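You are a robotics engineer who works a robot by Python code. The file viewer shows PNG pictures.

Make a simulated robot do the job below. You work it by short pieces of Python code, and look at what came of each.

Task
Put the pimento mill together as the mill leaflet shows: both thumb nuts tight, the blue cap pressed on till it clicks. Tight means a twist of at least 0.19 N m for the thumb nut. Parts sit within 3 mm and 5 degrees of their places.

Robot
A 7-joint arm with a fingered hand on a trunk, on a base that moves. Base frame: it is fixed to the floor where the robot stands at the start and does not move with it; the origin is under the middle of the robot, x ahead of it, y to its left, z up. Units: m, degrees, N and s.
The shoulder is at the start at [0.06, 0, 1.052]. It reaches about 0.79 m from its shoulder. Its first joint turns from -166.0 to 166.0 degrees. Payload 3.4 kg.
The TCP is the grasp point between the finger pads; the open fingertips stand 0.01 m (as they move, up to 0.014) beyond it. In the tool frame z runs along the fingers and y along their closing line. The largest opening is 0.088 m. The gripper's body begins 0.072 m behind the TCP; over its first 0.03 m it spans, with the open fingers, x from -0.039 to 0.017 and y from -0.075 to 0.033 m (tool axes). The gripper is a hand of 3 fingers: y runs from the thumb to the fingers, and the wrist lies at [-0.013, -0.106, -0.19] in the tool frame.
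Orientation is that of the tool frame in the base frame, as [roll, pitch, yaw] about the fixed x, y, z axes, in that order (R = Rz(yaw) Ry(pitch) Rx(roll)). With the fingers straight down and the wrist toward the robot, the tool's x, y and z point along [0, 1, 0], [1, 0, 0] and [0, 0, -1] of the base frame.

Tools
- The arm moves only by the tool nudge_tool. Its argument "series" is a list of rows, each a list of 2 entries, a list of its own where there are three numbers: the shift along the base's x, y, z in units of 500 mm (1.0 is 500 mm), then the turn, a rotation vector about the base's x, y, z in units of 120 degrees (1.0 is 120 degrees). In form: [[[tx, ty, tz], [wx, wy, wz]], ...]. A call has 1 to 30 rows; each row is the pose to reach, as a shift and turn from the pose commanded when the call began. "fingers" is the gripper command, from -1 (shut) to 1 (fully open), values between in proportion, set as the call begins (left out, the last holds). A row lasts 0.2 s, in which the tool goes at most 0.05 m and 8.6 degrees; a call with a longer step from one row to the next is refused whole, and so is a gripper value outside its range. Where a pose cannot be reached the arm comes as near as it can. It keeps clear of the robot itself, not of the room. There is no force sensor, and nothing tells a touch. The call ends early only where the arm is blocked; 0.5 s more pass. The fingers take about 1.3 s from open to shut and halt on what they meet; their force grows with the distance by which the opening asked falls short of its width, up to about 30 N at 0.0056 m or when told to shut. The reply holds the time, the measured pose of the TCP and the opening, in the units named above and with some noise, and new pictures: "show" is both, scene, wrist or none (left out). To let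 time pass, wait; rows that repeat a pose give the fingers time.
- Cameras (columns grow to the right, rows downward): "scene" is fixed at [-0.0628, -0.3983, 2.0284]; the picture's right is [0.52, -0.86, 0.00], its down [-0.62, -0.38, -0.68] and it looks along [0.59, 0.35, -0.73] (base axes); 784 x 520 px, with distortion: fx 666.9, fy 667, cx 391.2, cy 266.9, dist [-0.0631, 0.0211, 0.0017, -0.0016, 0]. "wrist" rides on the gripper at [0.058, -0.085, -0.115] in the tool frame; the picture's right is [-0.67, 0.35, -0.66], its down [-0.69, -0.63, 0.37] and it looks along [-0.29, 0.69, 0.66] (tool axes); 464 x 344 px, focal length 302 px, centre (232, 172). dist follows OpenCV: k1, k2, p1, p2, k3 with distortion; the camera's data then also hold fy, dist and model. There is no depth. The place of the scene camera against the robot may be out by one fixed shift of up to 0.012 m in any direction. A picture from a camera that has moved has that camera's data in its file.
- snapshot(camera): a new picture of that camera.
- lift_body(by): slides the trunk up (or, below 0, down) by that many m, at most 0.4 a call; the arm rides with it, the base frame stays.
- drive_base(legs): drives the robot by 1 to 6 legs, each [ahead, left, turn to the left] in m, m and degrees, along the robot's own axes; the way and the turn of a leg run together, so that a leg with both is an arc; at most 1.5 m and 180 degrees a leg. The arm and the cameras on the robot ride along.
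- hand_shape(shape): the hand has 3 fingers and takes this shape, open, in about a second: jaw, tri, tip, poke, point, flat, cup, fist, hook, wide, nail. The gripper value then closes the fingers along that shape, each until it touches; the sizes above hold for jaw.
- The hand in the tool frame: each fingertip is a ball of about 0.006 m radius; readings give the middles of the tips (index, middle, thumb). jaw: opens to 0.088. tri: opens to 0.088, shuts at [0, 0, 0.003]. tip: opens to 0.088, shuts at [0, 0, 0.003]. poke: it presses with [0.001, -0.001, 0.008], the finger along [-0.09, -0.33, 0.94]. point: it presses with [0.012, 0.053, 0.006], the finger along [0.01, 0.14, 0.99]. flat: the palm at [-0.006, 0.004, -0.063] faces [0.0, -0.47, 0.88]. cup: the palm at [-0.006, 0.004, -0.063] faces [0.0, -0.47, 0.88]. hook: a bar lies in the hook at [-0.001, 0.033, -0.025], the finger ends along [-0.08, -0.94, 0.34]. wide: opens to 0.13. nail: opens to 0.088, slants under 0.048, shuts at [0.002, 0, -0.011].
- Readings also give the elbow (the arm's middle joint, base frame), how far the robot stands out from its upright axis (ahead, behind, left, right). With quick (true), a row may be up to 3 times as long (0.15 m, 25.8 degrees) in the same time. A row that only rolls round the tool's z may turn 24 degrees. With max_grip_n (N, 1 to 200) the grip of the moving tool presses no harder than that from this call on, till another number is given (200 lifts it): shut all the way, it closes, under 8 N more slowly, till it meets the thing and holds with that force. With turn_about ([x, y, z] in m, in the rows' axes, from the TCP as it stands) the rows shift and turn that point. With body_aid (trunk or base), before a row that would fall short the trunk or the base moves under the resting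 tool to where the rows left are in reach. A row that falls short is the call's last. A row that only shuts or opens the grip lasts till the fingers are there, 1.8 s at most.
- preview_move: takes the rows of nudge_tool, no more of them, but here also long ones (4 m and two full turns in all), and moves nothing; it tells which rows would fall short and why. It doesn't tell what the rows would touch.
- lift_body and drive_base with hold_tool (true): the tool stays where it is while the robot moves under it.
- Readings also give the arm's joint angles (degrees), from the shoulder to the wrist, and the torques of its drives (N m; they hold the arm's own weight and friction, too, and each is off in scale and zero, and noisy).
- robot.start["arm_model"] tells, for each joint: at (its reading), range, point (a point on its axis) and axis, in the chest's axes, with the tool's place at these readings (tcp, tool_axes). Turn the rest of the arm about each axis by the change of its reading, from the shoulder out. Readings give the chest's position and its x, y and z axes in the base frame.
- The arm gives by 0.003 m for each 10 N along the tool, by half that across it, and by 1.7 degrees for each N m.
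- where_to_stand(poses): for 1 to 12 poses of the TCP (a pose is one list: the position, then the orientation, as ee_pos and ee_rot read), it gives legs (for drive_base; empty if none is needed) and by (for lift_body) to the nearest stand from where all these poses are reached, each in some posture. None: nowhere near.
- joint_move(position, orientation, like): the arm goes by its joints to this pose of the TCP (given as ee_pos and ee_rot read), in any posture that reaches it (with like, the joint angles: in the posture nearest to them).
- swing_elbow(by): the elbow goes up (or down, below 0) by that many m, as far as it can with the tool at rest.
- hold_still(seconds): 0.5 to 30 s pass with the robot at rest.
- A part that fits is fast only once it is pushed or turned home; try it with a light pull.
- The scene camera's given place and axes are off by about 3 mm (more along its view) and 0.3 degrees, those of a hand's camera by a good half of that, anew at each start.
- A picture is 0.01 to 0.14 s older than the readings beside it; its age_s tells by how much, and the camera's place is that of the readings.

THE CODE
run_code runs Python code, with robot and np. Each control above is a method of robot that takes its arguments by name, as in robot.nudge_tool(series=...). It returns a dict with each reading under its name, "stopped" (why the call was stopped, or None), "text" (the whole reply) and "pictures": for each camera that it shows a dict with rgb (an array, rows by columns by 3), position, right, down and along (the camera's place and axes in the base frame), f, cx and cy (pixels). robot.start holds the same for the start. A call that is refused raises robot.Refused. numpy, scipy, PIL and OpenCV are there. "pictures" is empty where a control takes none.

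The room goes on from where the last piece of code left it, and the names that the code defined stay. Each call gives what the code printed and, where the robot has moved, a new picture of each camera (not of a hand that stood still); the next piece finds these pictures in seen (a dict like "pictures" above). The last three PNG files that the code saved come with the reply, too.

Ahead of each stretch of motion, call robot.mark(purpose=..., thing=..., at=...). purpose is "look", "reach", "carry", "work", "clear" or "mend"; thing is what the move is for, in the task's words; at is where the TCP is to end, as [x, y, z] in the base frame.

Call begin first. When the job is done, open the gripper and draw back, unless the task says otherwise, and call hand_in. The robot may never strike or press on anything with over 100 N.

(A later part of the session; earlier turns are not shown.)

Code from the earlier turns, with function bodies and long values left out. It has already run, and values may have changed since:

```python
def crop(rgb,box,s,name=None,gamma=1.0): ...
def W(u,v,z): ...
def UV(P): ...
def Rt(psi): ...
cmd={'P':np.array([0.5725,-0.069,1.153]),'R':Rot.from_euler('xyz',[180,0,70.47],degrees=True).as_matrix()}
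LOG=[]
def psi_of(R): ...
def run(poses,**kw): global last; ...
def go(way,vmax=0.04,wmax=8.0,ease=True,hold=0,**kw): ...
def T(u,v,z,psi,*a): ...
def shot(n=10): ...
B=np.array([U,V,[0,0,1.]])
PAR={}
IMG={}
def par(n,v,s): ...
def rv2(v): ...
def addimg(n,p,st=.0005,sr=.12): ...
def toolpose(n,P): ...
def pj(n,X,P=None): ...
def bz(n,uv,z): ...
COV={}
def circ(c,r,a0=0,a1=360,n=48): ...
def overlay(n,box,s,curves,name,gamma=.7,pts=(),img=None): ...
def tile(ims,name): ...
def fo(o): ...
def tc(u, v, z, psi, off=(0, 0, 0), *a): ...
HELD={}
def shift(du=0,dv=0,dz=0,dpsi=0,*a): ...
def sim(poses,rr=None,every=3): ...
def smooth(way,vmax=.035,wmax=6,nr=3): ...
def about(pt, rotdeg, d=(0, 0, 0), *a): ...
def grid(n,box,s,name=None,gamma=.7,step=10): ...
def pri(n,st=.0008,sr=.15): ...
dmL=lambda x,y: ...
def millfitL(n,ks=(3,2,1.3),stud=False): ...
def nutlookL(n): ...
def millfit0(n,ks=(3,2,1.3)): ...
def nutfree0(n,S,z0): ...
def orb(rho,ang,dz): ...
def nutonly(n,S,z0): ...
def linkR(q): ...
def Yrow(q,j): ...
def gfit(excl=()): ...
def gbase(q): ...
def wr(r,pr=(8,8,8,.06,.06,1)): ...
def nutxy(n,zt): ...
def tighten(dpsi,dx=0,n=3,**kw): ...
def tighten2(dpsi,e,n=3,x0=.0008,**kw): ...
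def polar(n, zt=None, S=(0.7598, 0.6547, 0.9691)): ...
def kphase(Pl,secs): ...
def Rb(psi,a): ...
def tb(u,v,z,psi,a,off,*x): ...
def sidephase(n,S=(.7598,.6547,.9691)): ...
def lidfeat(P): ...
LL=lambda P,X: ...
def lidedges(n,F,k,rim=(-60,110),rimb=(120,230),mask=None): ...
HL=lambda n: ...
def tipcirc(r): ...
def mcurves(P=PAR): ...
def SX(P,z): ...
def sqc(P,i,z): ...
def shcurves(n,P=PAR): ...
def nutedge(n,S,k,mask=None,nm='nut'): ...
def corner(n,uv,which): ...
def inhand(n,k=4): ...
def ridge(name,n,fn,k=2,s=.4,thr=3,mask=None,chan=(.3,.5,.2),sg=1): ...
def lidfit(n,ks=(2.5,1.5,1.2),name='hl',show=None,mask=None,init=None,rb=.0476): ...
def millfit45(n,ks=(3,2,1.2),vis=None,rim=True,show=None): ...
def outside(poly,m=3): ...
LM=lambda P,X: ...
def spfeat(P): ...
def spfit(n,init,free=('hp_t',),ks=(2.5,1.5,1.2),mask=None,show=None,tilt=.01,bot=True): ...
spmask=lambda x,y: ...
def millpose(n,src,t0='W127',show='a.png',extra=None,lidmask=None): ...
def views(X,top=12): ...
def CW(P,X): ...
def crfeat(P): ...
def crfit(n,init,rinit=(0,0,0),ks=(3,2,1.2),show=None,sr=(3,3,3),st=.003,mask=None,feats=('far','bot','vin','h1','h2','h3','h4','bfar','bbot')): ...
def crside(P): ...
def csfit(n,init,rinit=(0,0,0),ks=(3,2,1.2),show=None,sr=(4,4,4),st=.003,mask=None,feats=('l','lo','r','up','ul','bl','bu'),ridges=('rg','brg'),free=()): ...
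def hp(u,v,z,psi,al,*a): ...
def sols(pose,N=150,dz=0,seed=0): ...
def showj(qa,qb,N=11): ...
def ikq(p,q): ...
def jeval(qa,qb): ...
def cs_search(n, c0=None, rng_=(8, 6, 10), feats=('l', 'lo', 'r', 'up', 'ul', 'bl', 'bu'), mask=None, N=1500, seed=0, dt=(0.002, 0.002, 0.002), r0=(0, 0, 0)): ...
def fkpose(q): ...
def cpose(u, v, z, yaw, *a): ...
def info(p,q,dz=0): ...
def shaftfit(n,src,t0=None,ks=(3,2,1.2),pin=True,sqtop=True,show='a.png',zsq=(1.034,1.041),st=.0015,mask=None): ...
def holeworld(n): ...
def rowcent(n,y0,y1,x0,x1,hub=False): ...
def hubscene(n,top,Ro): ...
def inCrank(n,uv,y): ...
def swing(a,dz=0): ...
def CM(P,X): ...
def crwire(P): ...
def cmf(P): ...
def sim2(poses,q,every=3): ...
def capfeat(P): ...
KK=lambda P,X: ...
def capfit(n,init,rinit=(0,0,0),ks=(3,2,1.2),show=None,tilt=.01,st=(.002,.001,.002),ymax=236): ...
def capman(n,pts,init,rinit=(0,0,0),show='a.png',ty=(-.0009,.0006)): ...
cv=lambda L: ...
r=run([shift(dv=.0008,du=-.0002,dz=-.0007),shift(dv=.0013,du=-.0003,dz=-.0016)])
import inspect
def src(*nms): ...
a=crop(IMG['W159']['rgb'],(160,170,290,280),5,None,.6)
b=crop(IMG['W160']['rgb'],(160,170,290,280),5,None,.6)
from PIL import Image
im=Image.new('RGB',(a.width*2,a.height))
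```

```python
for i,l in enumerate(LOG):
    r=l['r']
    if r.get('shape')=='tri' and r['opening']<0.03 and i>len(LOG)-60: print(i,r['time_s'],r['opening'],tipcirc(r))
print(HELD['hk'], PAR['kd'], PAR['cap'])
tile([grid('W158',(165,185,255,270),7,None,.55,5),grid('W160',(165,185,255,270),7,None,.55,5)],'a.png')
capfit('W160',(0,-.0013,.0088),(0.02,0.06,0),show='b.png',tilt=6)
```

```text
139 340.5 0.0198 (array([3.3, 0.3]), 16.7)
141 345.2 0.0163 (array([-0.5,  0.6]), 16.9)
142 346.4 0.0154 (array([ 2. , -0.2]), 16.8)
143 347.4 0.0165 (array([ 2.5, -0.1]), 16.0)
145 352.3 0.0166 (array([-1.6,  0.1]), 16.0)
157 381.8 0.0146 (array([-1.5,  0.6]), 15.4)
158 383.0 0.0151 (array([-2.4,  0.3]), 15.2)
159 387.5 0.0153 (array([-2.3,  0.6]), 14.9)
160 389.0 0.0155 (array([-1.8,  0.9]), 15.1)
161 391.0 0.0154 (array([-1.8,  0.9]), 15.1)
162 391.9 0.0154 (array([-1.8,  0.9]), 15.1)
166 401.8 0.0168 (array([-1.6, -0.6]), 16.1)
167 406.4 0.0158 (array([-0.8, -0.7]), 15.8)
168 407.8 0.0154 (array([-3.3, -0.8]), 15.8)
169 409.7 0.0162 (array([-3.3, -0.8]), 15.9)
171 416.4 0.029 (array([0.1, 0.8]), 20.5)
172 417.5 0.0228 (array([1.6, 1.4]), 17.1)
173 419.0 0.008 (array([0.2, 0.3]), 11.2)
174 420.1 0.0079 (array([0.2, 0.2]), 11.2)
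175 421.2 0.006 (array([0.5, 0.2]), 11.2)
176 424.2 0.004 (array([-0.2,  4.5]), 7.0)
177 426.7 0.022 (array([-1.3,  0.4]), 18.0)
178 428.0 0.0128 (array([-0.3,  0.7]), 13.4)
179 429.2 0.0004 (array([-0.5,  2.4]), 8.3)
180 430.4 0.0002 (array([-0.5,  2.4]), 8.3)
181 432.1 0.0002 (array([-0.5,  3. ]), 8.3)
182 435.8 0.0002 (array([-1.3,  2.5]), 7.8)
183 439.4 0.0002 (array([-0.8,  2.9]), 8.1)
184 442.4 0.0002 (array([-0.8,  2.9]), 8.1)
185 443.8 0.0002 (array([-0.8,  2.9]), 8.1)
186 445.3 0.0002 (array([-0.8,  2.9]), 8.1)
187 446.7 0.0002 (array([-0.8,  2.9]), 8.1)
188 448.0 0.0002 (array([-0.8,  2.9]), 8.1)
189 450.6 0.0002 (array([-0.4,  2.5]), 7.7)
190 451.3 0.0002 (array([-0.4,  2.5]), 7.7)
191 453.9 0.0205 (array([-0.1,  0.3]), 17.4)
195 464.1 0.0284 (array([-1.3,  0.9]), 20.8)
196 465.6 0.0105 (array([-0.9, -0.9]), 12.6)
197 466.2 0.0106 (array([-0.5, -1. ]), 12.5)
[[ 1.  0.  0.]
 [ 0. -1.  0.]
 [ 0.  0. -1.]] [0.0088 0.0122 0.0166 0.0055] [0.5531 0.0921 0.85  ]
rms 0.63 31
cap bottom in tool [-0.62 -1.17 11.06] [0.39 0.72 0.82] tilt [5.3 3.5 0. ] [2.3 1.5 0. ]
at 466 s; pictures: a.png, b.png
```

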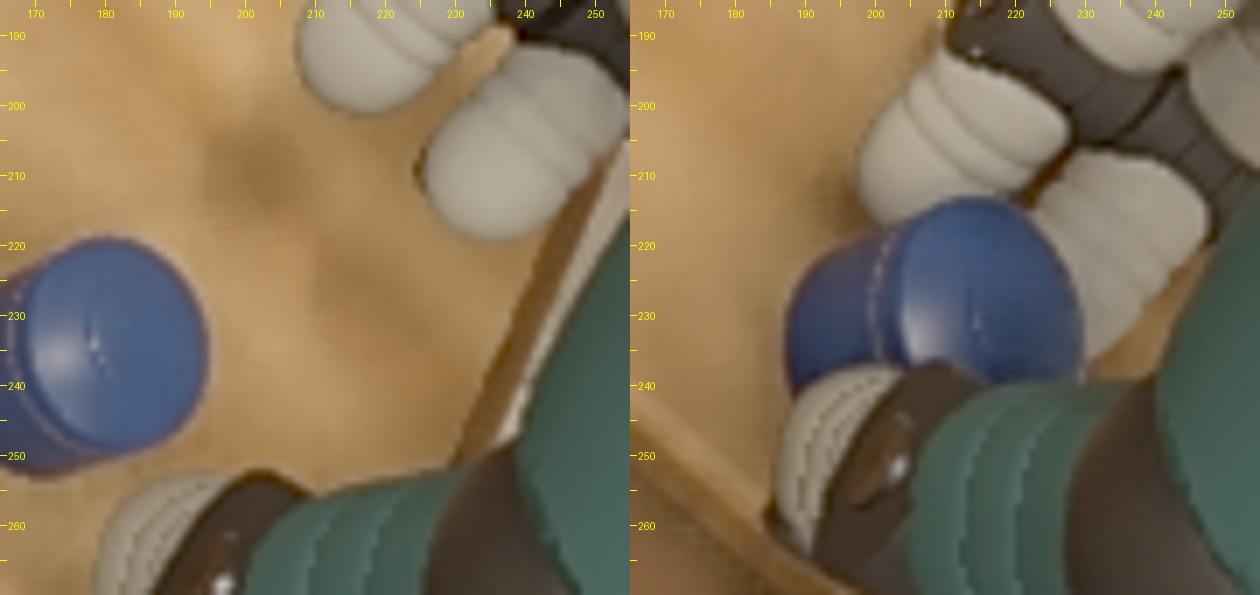

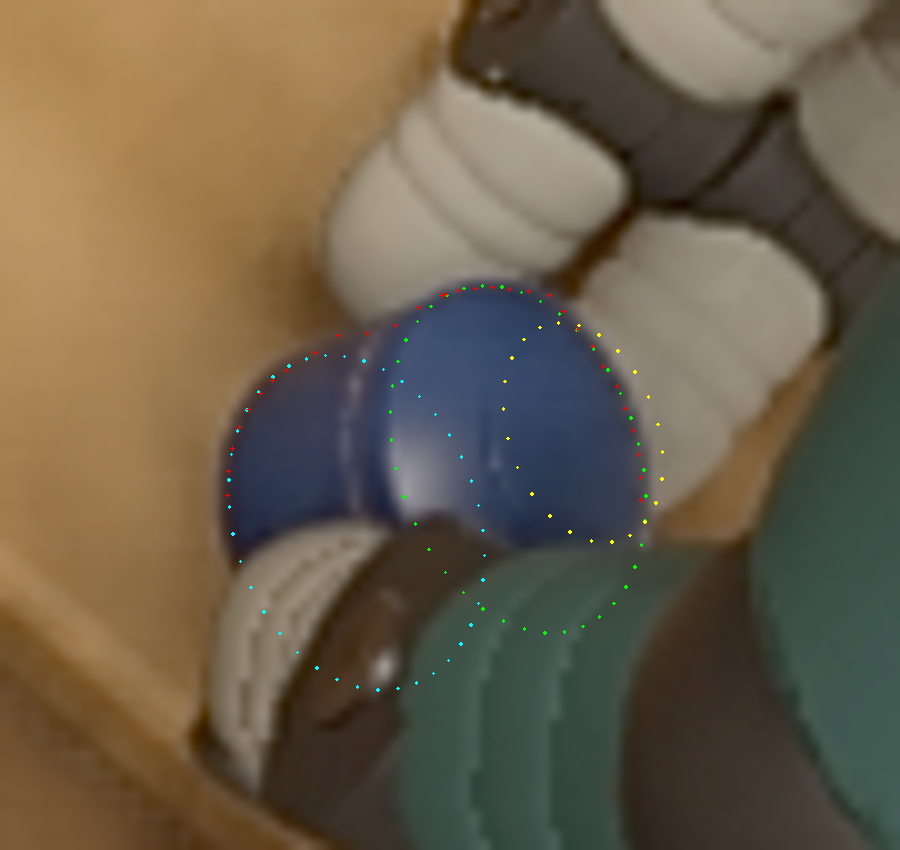

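```python
way=[T(0.5531,0.0929,0.875,0,.012),T(0.575,0.11,0.93,2),T(0.72,0.25,1.04,18),T(0.785,0.42,1.115,34),T(0.775,0.53,1.115,43),tc(0.7597,0.5698,1.075,45,(0,-.0015,.010),.02)]
ps=smooth(way,vmax=.04,wmax=6); print(len(ps))
q=sim(ps,every=2)
print(max(np.linalg.norm(a[0]-b[0]) for a,b in zip(ps[1:],ps[:-1])))
for p in ps: print(UV(p[0]).round(3),round(psi_of(p[1]),1))
```

```text
22
1 [  77.   26.   11.  115.   53.   37. -110.] True elbow [0.342 0.281 1.272] wrist [0.447 0.08  1.057]
3 [  74.   18.   11.  114.   49.   41. -101.] True elbow [0.342 0.311 1.289] wrist [0.464 0.091 1.104]
5 [ 67.  12.  13. 113.  44.  44. -90.] True elbow [0.344 0.342 1.3  ] wrist [0.511 0.124 1.15 ]
7 [ 60.  10.  17. 109.  39.  47. -79.] True elbow [0.35  0.358 1.304] wrist [0.564 0.163 1.188]
9 [ 53.  10.  21. 101.  33.  50. -68.] True elbow [0.36  0.364 1.303] wrist [0.617 0.203 1.226]
11 [ 47.  10.  24.  96.  29.  52. -60.] True elbow [0.366 0.374 1.303] wrist [0.653 0.259 1.258]
13 [ 39.  12.  28.  88.  23.  55. -52.] True elbow [0.379 0.378 1.3  ] wrist [0.686 0.318 1.288]
15 [ 31.  14.  31.  82.  18.  57. -46.] True elbow [0.392 0.386 1.297] wrist [0.705 0.382 1.305]
17 [ 25.  15.  35.  83.  15.  55. -42.] True elbow [0.397 0.398 1.297] wrist [0.705 0.447 1.302]
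19 [ 22.  14.  36.  88.  15.  50. -40.] True elbow [0.394 0.404 1.298] wrist [0.698 0.477 1.282]
21 [ 21.  14.  36.  89.  15.  48. -40.] True elbow [0.394 0.406 1.298] wrist [0.695 0.487 1.275]
0.03992189225216215
[0.553 0.093 0.861] 0.0
[0.553 0.093 0.867] 0.0
[0.557 0.096 0.883] 0.2
[0.57  0.106 0.914] 1.5
[0.59  0.125 0.941] 3.6
[0.615 0.149 0.96 ] 6.4
[0.64  0.173 0.979] 9.2
[0.665 0.197 0.999] 12.0
[0.691 0.222 1.018] 14.8
[0.714 0.247 1.036] 17.5
[0.731 0.279 1.053] 20.7
[0.744 0.313 1.068] 24.0
[0.757 0.348 1.083] 27.2
[0.771 0.382 1.098] 30.4
[0.781 0.418 1.111] 33.7
[0.782 0.456 1.115] 36.9
[0.778 0.496 1.115] 40.2
[0.774 0.529 1.112] 43.1
[0.769 0.548 1.102] 43.9
[0.764 0.561 1.093] 44.5
[0.762 0.568 1.087] 44.8
[0.761 0.571 1.085] 45.0
at 466 s; pictures: none, as the robot has not moved
```

```python
robot.mark(purpose='carry',thing='blue cap',at=[float(x) for x in W(0.7597,0.5698,1.056)])
r=run(ps); print(r['fingertips'],tipcirc(r))
addimg('W161',shot(8)); pri('W161')
Image.fromarray(IMG['W161']['rgb']).resize((1160,860),Image.BICUBIC).save('a.png')
grid('W161',(120,170,260,290),7,'b.png',.55,5)
```

```text
t 471.5 cmd [0.7608 0.5709 1.085 ] psi 45.0 err mm [-1.1  0.9  1. ] deg [ 0.07 -0.35 -0.3 ] open 0.0102 
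   q [18.9, 13.3, 33.8, 89.7, 15.8, 48.1, -40.2] tau [0.6, -7.99, 0.94, -4.66, 0.31, -0.41, 0.03] chest z 1.0532
[[0.0081, 0.0082, 0.0031], [-0.0083, 0.0086, 0.0031], [-0.0003, -0.0138, 0.0017]] (array([-0.3, -1.2]), 12.6)
at 472 s; pictures: scene, wrist, a.png, b.png
```

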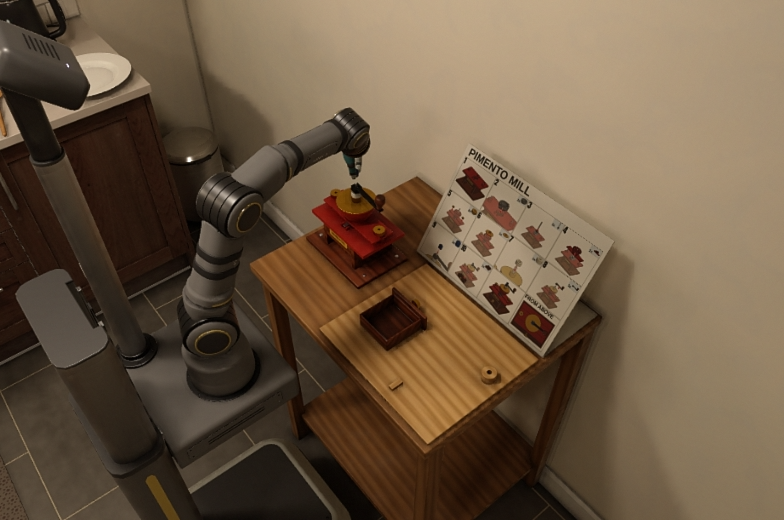

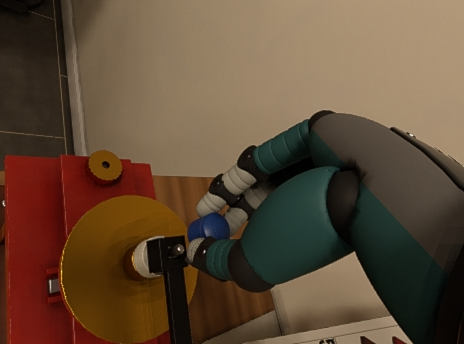

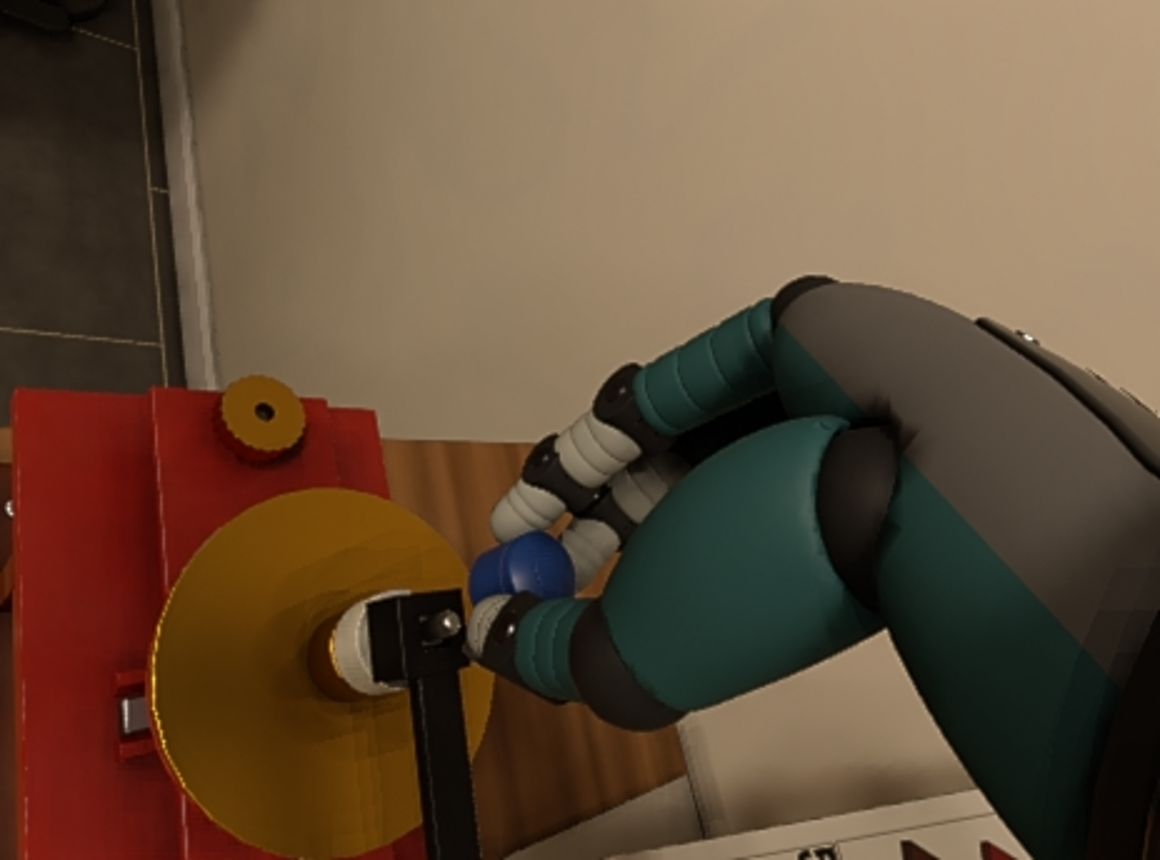

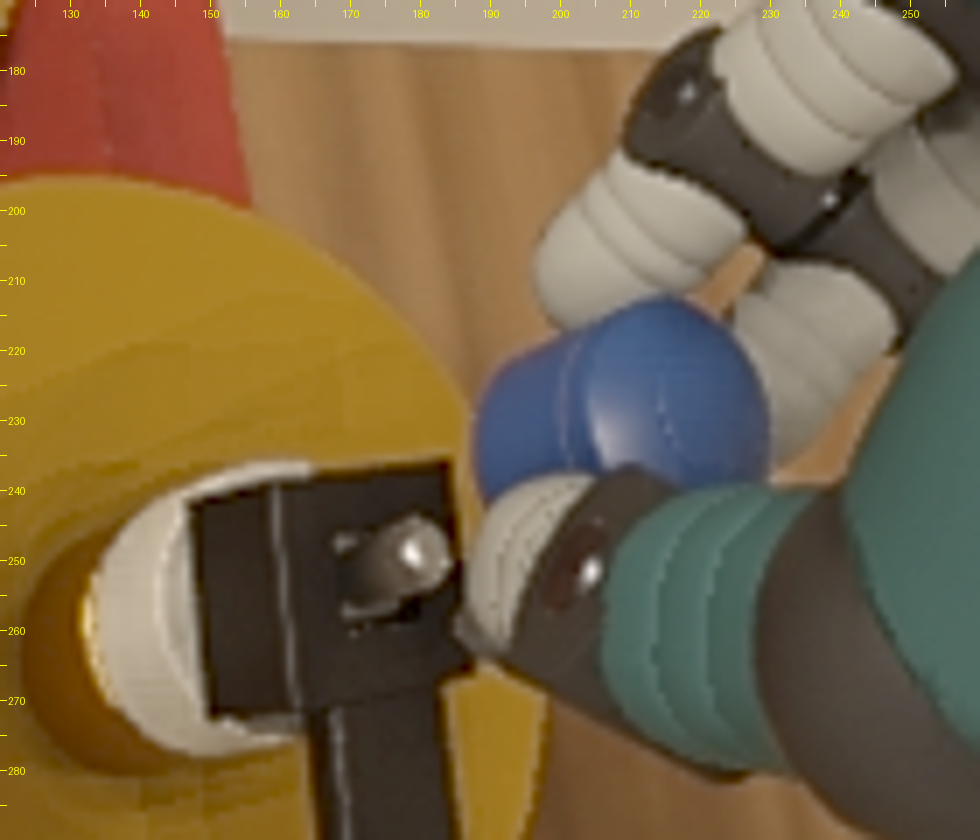

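```python
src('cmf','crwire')
millpose('W161m','W161',t0='W151m',show='a.png',extra=lambda x,y:(x<150 or y<232) and x<190)
print('t',PAR['t_W161m']*1000,COV['t_W161m']*1000,np.degrees(PAR['r_W161m']))
addimg('W161h',dict(IMG['W161'])); par('t_W161h',[0,0,0],1e-5); par('r_W161h',[0,0,0],1e-5)
capfit('W161h',(0,-.0015,.0095),(0.02,0.06,0),show='b.png',tilt=6)
print(PAR['pin'],PAR['sx'],PAR['sq'])
for z in (1.051,1.052,1.053,1.054): print(z,bz('W161m',(179.3,249.0),z).round(4))
grid('W161',(140,225,200,285),15,'c.png',.45,5)
```

```text
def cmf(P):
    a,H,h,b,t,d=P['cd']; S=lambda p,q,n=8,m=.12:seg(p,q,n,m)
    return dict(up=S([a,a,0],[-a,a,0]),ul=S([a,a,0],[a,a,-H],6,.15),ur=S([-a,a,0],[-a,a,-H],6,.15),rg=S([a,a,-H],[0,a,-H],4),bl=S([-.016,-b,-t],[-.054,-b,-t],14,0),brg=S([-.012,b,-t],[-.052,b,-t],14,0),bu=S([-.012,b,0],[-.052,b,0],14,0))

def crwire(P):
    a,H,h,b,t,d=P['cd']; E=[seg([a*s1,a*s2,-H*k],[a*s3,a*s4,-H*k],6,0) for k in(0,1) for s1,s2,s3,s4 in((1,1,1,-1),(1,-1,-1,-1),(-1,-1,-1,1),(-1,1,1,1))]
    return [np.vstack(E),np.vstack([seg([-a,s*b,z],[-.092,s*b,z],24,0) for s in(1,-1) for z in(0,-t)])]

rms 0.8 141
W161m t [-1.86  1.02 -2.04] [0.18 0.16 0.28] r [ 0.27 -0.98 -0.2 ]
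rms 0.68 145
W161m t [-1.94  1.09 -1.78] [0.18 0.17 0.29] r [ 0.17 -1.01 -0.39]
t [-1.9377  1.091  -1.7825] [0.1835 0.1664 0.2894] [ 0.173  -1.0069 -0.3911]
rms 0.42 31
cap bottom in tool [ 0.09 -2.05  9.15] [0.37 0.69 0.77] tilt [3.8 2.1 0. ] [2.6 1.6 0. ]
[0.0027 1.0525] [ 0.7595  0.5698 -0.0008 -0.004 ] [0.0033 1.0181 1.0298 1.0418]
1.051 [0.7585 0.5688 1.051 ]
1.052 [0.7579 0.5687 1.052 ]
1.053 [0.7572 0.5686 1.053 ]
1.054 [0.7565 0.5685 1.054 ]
at 472 s; pictures: a.png, b.png, c.png
```

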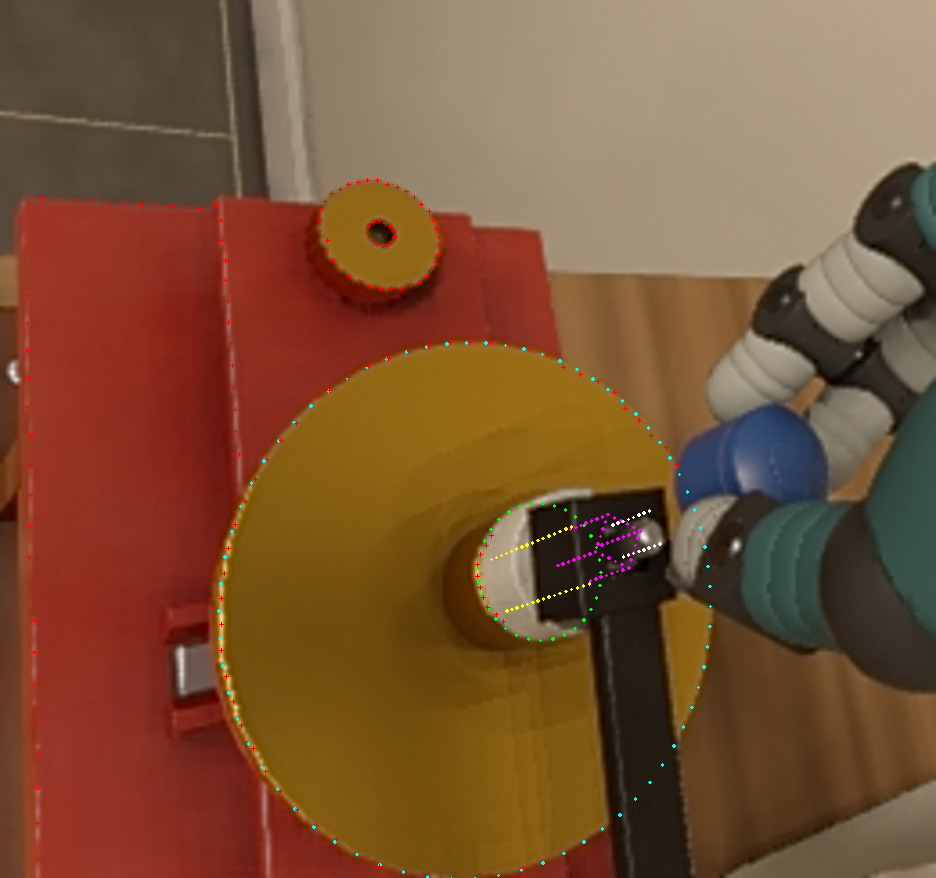

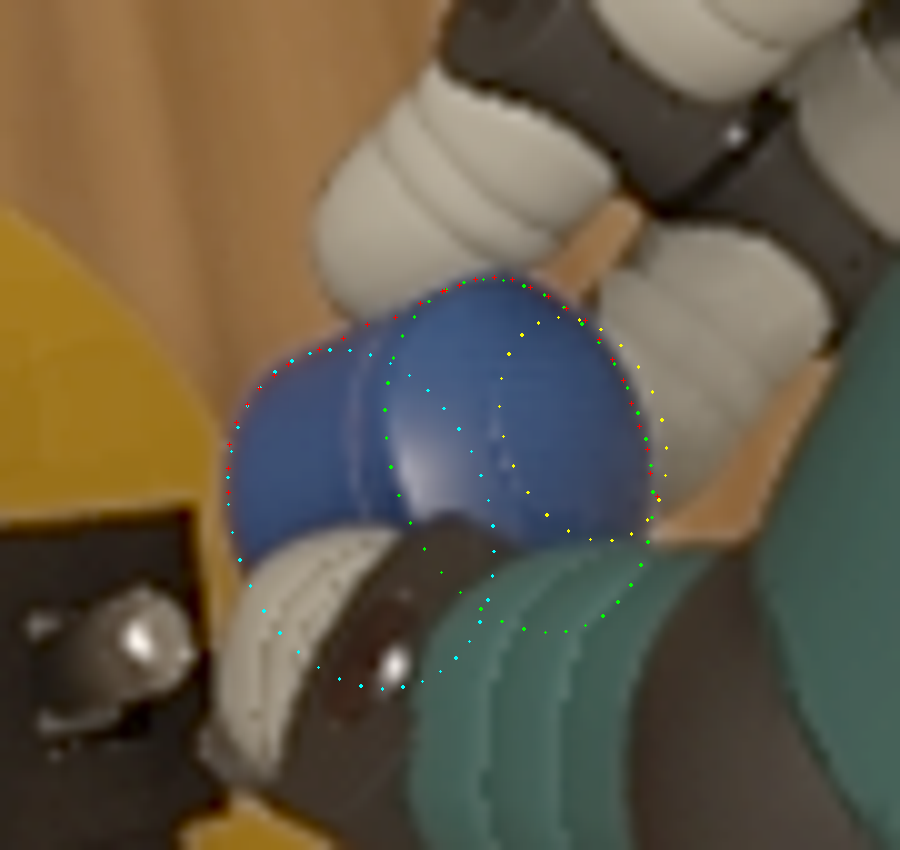

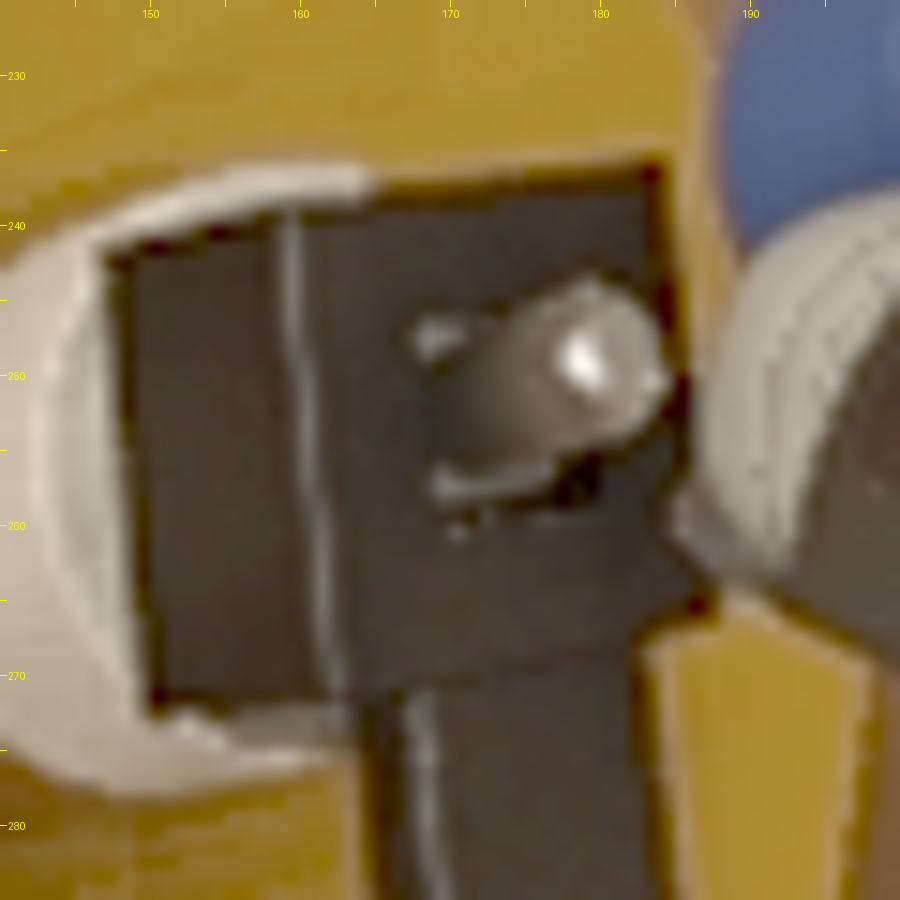

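```python
t,R=toolpose('W161m',PAR); cb=t+R@np.array([-.0001,-.0017,.0096]); pinp=bz('W161m',(179.1,249.4),1.0498)
print(cb.round(4),pinp.round(4), np.degrees(R@rv2(PAR['hk_r'])@HELD['hk']@[0,0,1]).round(1))
cbc=B@cmd['P']+B@cmd['R']@np.array([-.0001,-.0017,.0096]); print('cmd cap',cbc.round(4))
d=pinp-cb; print(d)
OFFK=cb-cbc
def capat(z,du=0,dv=0,rot=(0,0,0),*a):
    c=B@cmd['P']+B@cmd['R']@np.array([-.0001,-.0017,.0096])
    return about(c,rot,np.array([pinp[0]+du,pinp[1]+dv,z])-OFFK-c,*a)
w=[capat(1.060,0,0,(0.5,-2.2,0),.008),capat(1.0535,0,0,(0.5,-2.2,0),.004)]
r=go(w); print(r['fingertips']); w0=wr(r)
addimg('W162',shot(8)); pri('W162')
grid('W162',(130,180,250,290),8,'a.png',.5,5)
```

```text
[0.7579 0.5707 1.0736] [0.7592 0.5687 1.0498] [ 3.1  1.  57.2]
cmd cap [0.7596 0.5696 1.0754]
[ 0.0013 -0.002  -0.0238]
t 472.8 cmd [0.7617 0.5688 1.065 ] psi 45.0 err mm [-0.7  2.   0.7] deg [ 0.07  0.08 -0.18] open 0.0103 
   q [20.5, 12.7, 34.3, 94.7, 18.8, 42.6, -44.3] tau [-0.38, -6.99, 0.86, -5.18, 0.18, -0.46, 0.08] chest z 1.0532
[[0.0081, 0.0082, 0.0031], [-0.0083, 0.0086, 0.0031], [-0.0003, -0.0138, 0.0017]]
   applied F [ 0.8  0.4 -1.1] Mz -0.05 +- 0.07
at 473 s; pictures: scene, wrist, a.png
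```

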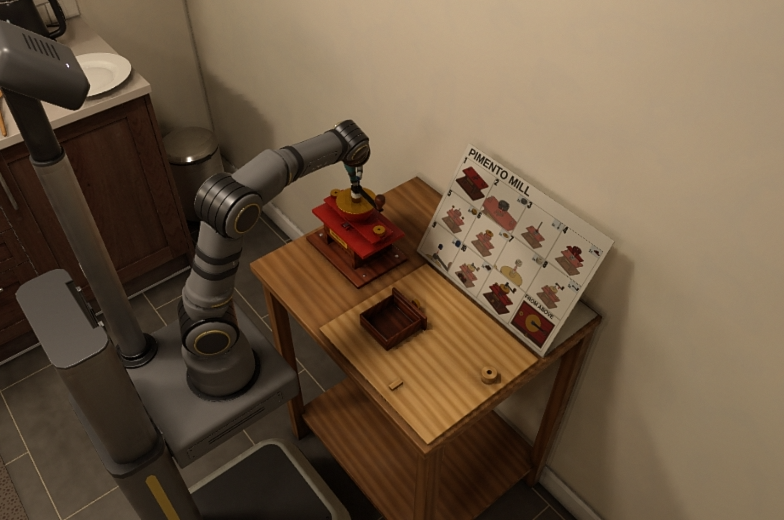

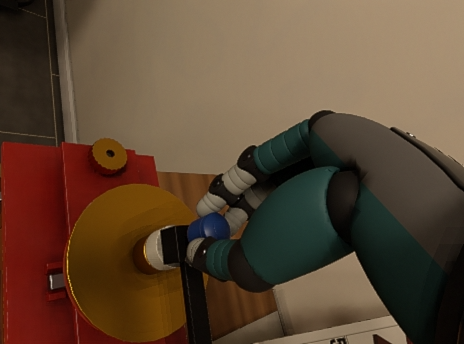

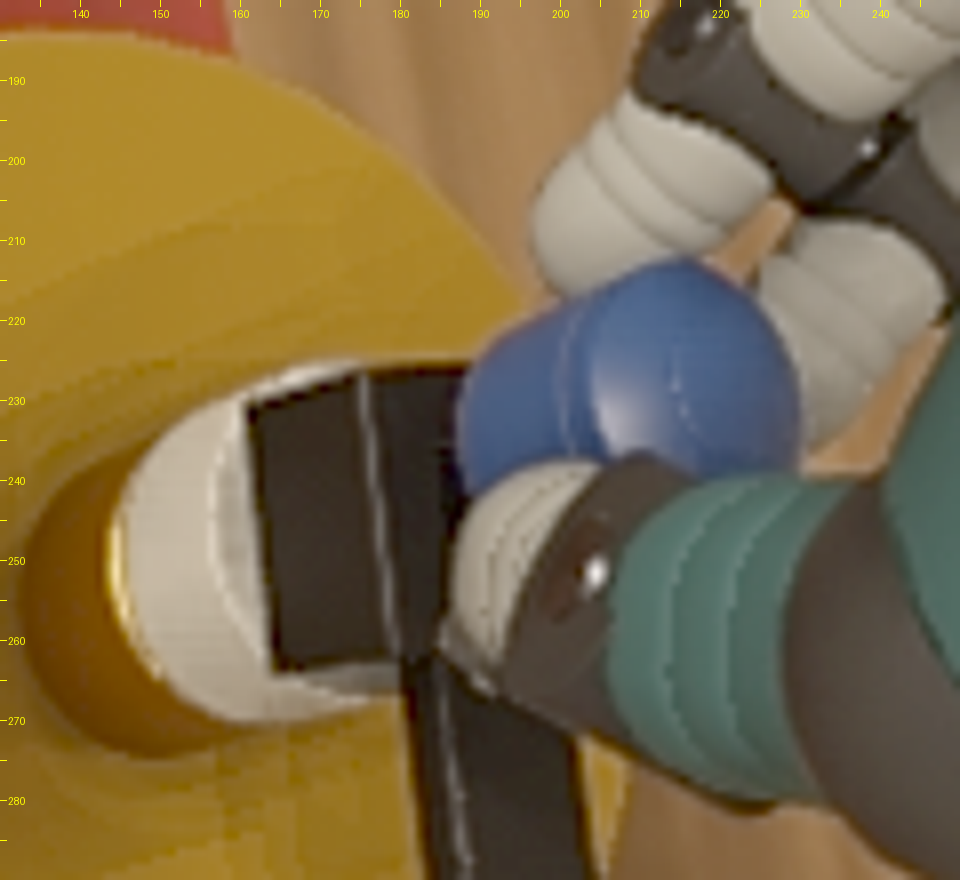

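```python
millpose('W162m','W162',t0='W161m',show='a.png',extra=lambda x,y:(x<158 or y<218) and x<195)
# hub corners seen in W161 -> predicted in W162
u0=0.7592-.009
def atu(n,uv,u):
    a=bz(n,uv,1.0); b=bz(n,uv,.9); d=b-a; return a+d*(u-a[0])/d[0]
H=np.array([atu('W161m',p,u0) for p in[(146.9,241.4),(149.6,272.6),(159.2,238.5),(162.2,270.6)]]); print(H.round(4))
print(pj('W162m',H).round(1))
t,R=toolpose('W162m',PAR); cb=t+R@np.array([-.0001,-.0017,.0096]); print('cap',cb.round(4),'pin',pinp.round(4))
overlay('W162m',(140,205,215,280),12,[H,circ([pinp[0],pinp[1],1.0525],.0088),circ([pinp[0],pinp[1],cb[2]],.0088)],'b.png',gamma=.5)
```

```text
rms 0.93 147
W162m t [-2.54  1.1  -1.13] [0.16 0.13 0.25] r [ 0.14 -1.01 -0.45]
rms 0.64 145
W162m t [-2.53  1.05 -0.77] [0.15 0.13 0.24] r [ 0.1  -0.82 -0.43]
[[0.7502 0.5784 1.0319]
 [0.7502 0.5607 1.0294]
 [0.7502 0.577  1.0458]
 [0.7502 0.5596 1.0433]]
[[160.7 230.6]
 [163.9 264.1]
 [175.6 226.5]
 [179.3 261. ]]
cap [0.7586 0.5687 1.0545] pin [0.7592 0.5687 1.0498]
at 473 s; pictures: a.png, b.png
```

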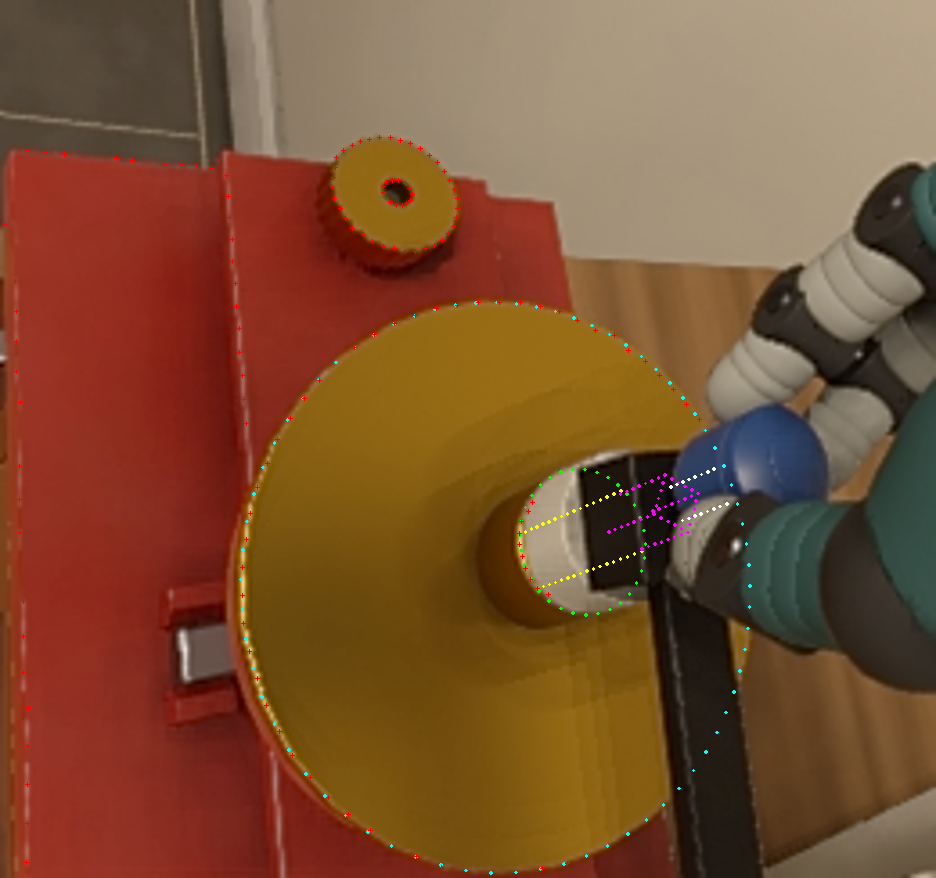

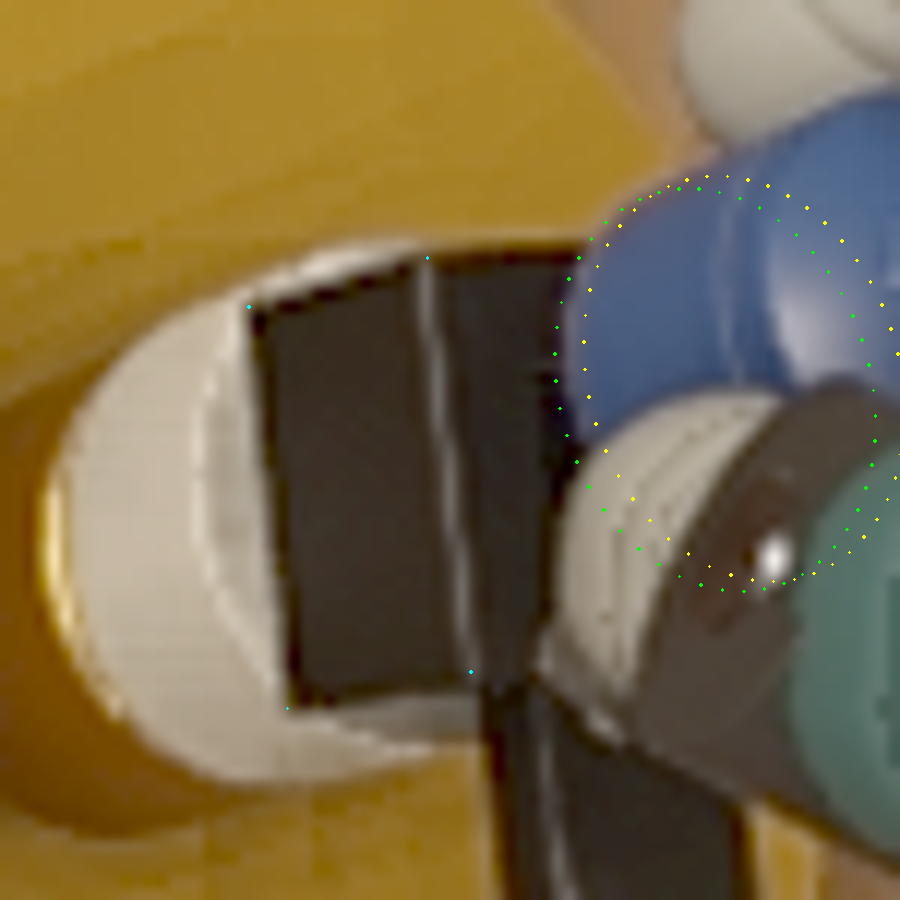

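```python
r=go([shift(.0007,0,-.002,0,.002),shift(.0007,0,-.007,0,.0025)],ease=False); print(r['fingertips']); w1=wr(r)
addimg('W163',shot(8)); pri('W163')
tile([grid('W162',(140,190,240,280),6,None,.5,5),grid('W163',(140,190,240,280),6,None,.5,5)],'a.png')
millpose('W163m','W163',t0='W162m',show=None,extra=lambda x,y:(x<160 or y<215) and x<195)
t,R=toolpose('W163m',PAR); cb=t+R@np.array([-.0001,-.0017,.0096]); print('cap',cb.round(4))
```

```text
t 473.9 cmd [0.7624 0.5688 1.058 ] psi 45.0 err mm [-1.2  0.8  1. ] deg [ 0.07  0.08 -0.18] open 0.0098 
   q [20.5, 13.1, 34.3, 95.6, 19.0, 41.3, -44.8] tau [0.02, -7.95, 1.11, -4.7, 0.29, -0.43, 0.02] chest z 1.0532
[[0.0081, 0.0082, 0.0031], [-0.0083, 0.0086, 0.0031], [-0.0003, -0.0138, 0.0017]]
   applied F [ 0.4  0.5 -0.5] Mz 0.02 +- 0.07
rms 0.76 145
W163m t [-2.37  1.13 -1.22] [0.14 0.12 0.24] r [ 0.14 -0.8  -0.51]
rms 0.68 140
W163m t [-2.31  1.08 -1.25] [0.14 0.12 0.24] r [ 0.17 -0.74 -0.48]
cap [0.7595 0.5687 1.047 ]
at 474 s; pictures: scene, wrist, a.png
```

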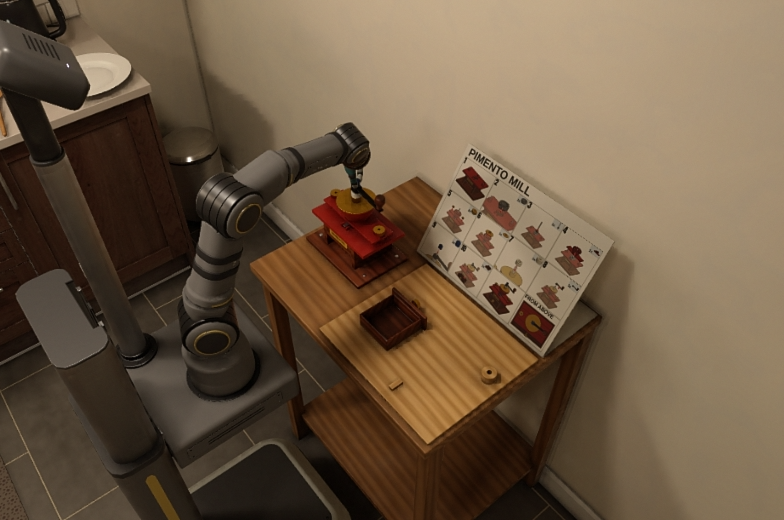

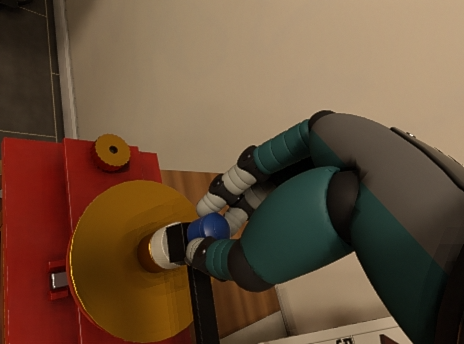

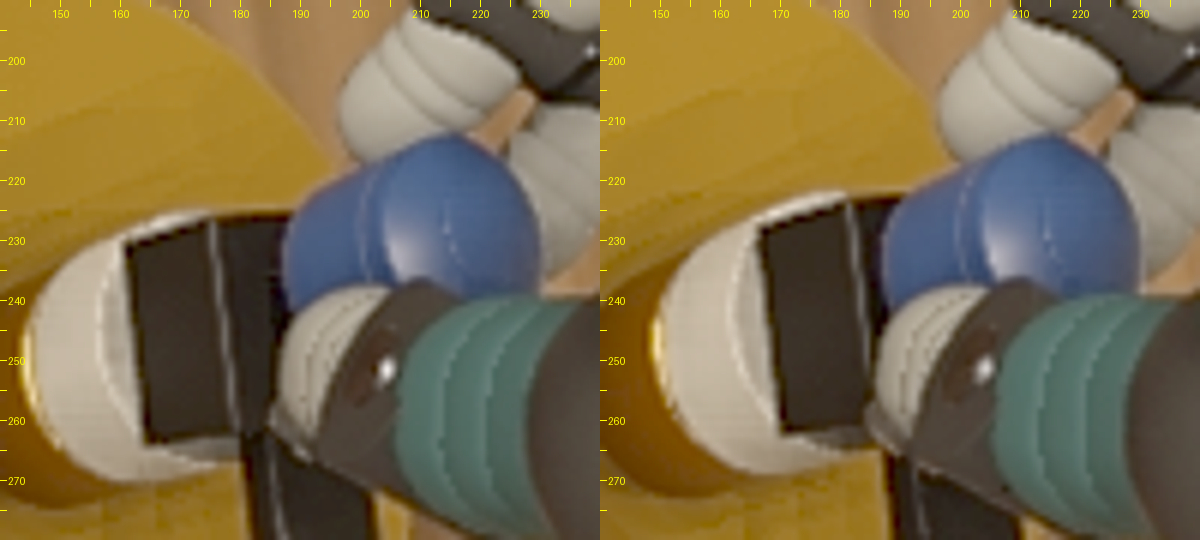

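```python
r=go([shift(-.0002,.0003,-.0042,0,.0021)],ease=False); print(r['fingertips']); w1=wr(r)
addimg('W164',shot(8)); pri('W164')
tile([grid('W163',(140,190,240,280),6,None,.5,5),grid('W164',(140,190,240,280),6,None,.5,5)],'a.png')
millpose('W164m','W164',t0='W163m',show=None,extra=lambda x,y:(x<162 or y<212) and x<195)
t,R=toolpose('W164m',PAR); cb=t+R@np.array([-.0001,-.0017,.0096]); print('cap',cb.round(4))
```

```text
t 474.7 cmd [0.7622 0.5691 1.0538] psi 45.0 err mm [-1.8  0.1  1.4] deg [ 0.07  0.08 -0.18] open 0.0094 
   q [20.5, 13.1, 34.4, 96.2, 19.2, 40.7, -45.2] tau [0.26, -5.95, 1.19, -3.19, 0.14, -0.12, -0.01] chest z 1.0533
[[0.0081, 0.0082, 0.0031], [-0.0083, 0.0087, 0.0024], [0.0014, -0.0144, 0.0033]]
   applied F [ 0.6  0.9 -4.6] Mz 0.04 +- 0.07
rms 0.93 144
W164m t [-2.85  1.05  0.06] [0.15 0.12 0.24] r [-0.13 -0.94 -0.4 ]
rms 0.64 144
W164m t [-2.73  0.82  0.01] [0.14 0.11 0.23] r [ 0.12 -0.82 -0.38]
cap [0.7589 0.5687 1.0441]
at 475 s; pictures: scene, wrist, a.png
```

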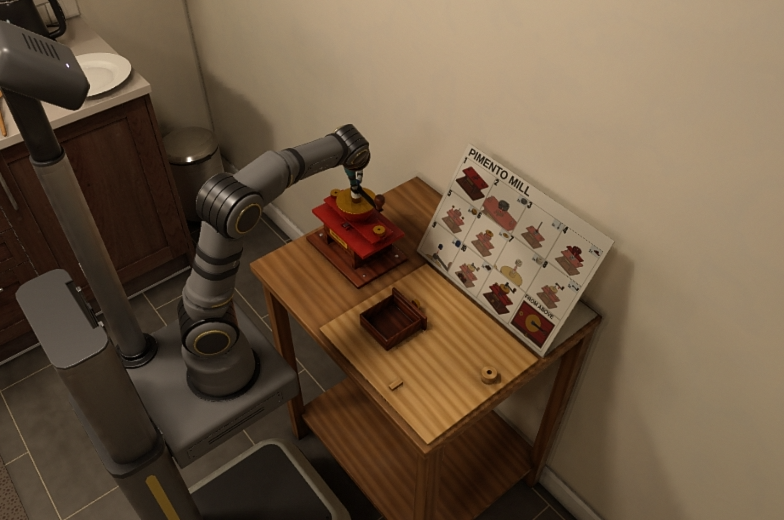

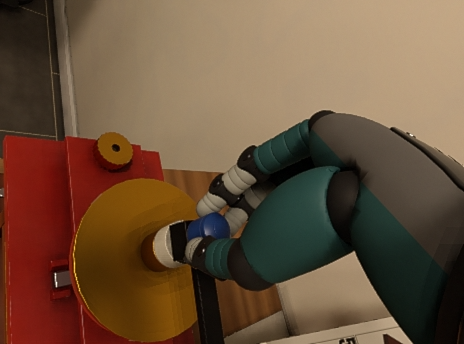

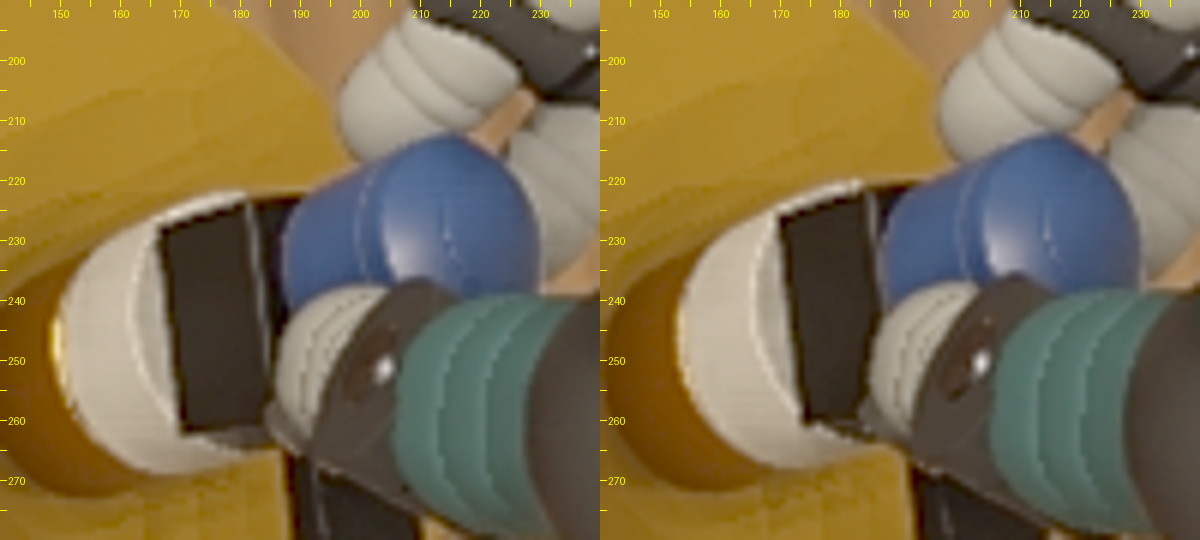

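```python
fd=np.array([-.09,-.33,.94]); fd/=np.linalg.norm(fd); PK=np.array([.001,-.001,.008])
def pk(u,v,z,psi,f=1.0,*a):
    ax=np.cross(fd,[0,0,1.]); ang=np.arcsin(np.linalg.norm(ax)); R=Rt(psi)@rv2(ax/np.linalg.norm(ax)*ang*f)
    return (W(u,v,z)-R@PK,R)+a
tgt=pk(0.7605,0.5685,1.078,45,.8)
print(UV(tgt[1]@fd))
ps=smooth([shift(0,0,.015,0,.01),tgt],vmax=.015,wmax=5,nr=2); sim(ps)
robot.mark(purpose='clear',thing='blue cap',at=[float(x) for x in tgt[0]])
r=run([shift(0,0,0.0005)],fingers=fo(.028)); print(r['fingertips'])
r=run(smooth([shift(0,0,.016,0,.01),tgt],vmax=.015,wmax=5,nr=2))
r=robot.hand_shape(shape='poke'); LOG.append(dict(P=cmd['P'].copy(),R=cmd['R'].copy(),r={k:v for k,v in r.items() if k!='pictures'})); print(r['fingertips'],r['opening'],r['time_s'])
addimg('W165',shot(8)); pri('W165')
grid('W165',(110,150,290,310),6,'a.png',.5,5)
```

```text
[-0.0346 -0.0606 -0.9976]
2 [ 22.  12.  35.  95.  21.  42. -46.] True elbow [0.387 0.407 1.302] wrist [0.687 0.479 1.254]
5 [ 32.   9.  39. 102.  46.  40. -67.] True elbow [0.37  0.403 1.307] wrist [0.672 0.443 1.241]
6 [ 33.   8.  39. 102.  48.  40. -69.] True elbow [0.368 0.402 1.307] wrist [0.671 0.441 1.239]
t 476.0 cmd [0.7622 0.5691 1.0543] psi 45.0 err mm [-1.3  0.2  0.5] deg [ 0.07  0.08 -0.18] open 0.0266 
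   q [20.5, 13.2, 34.4, 96.1, 19.1, 40.8, -45.1] tau [0.01, -7.53, 1.09, -4.89, 0.23, -0.35, 0.06] chest z 1.0532
[[0.0079, 0.0195, 0.003], [-0.0071, 0.0197, 0.0023], [-0.0003, -0.0209, 0.0029]]
t 477.9 cmd [0.7608 0.5666 1.0859] psi 44.4 err mm [-0.3  0.9  1.6] deg [ 0.06  0.   -0.07] open 0.0269 
   q [32.4, 8.0, 38.7, 102.4, 48.2, 40.3, -68.4] tau [0.77, -5.79, 0.8, -5.11, 0.45, -0.09, 0.01] chest z 1.0532
[[0.0006, 0.0063, 0.0043], [-0.0083, -0.0031, -0.0375], [0.0098, 0.0015, -0.0332]] 0.0 479.5
at 480 s; pictures: scene, wrist, a.png
```

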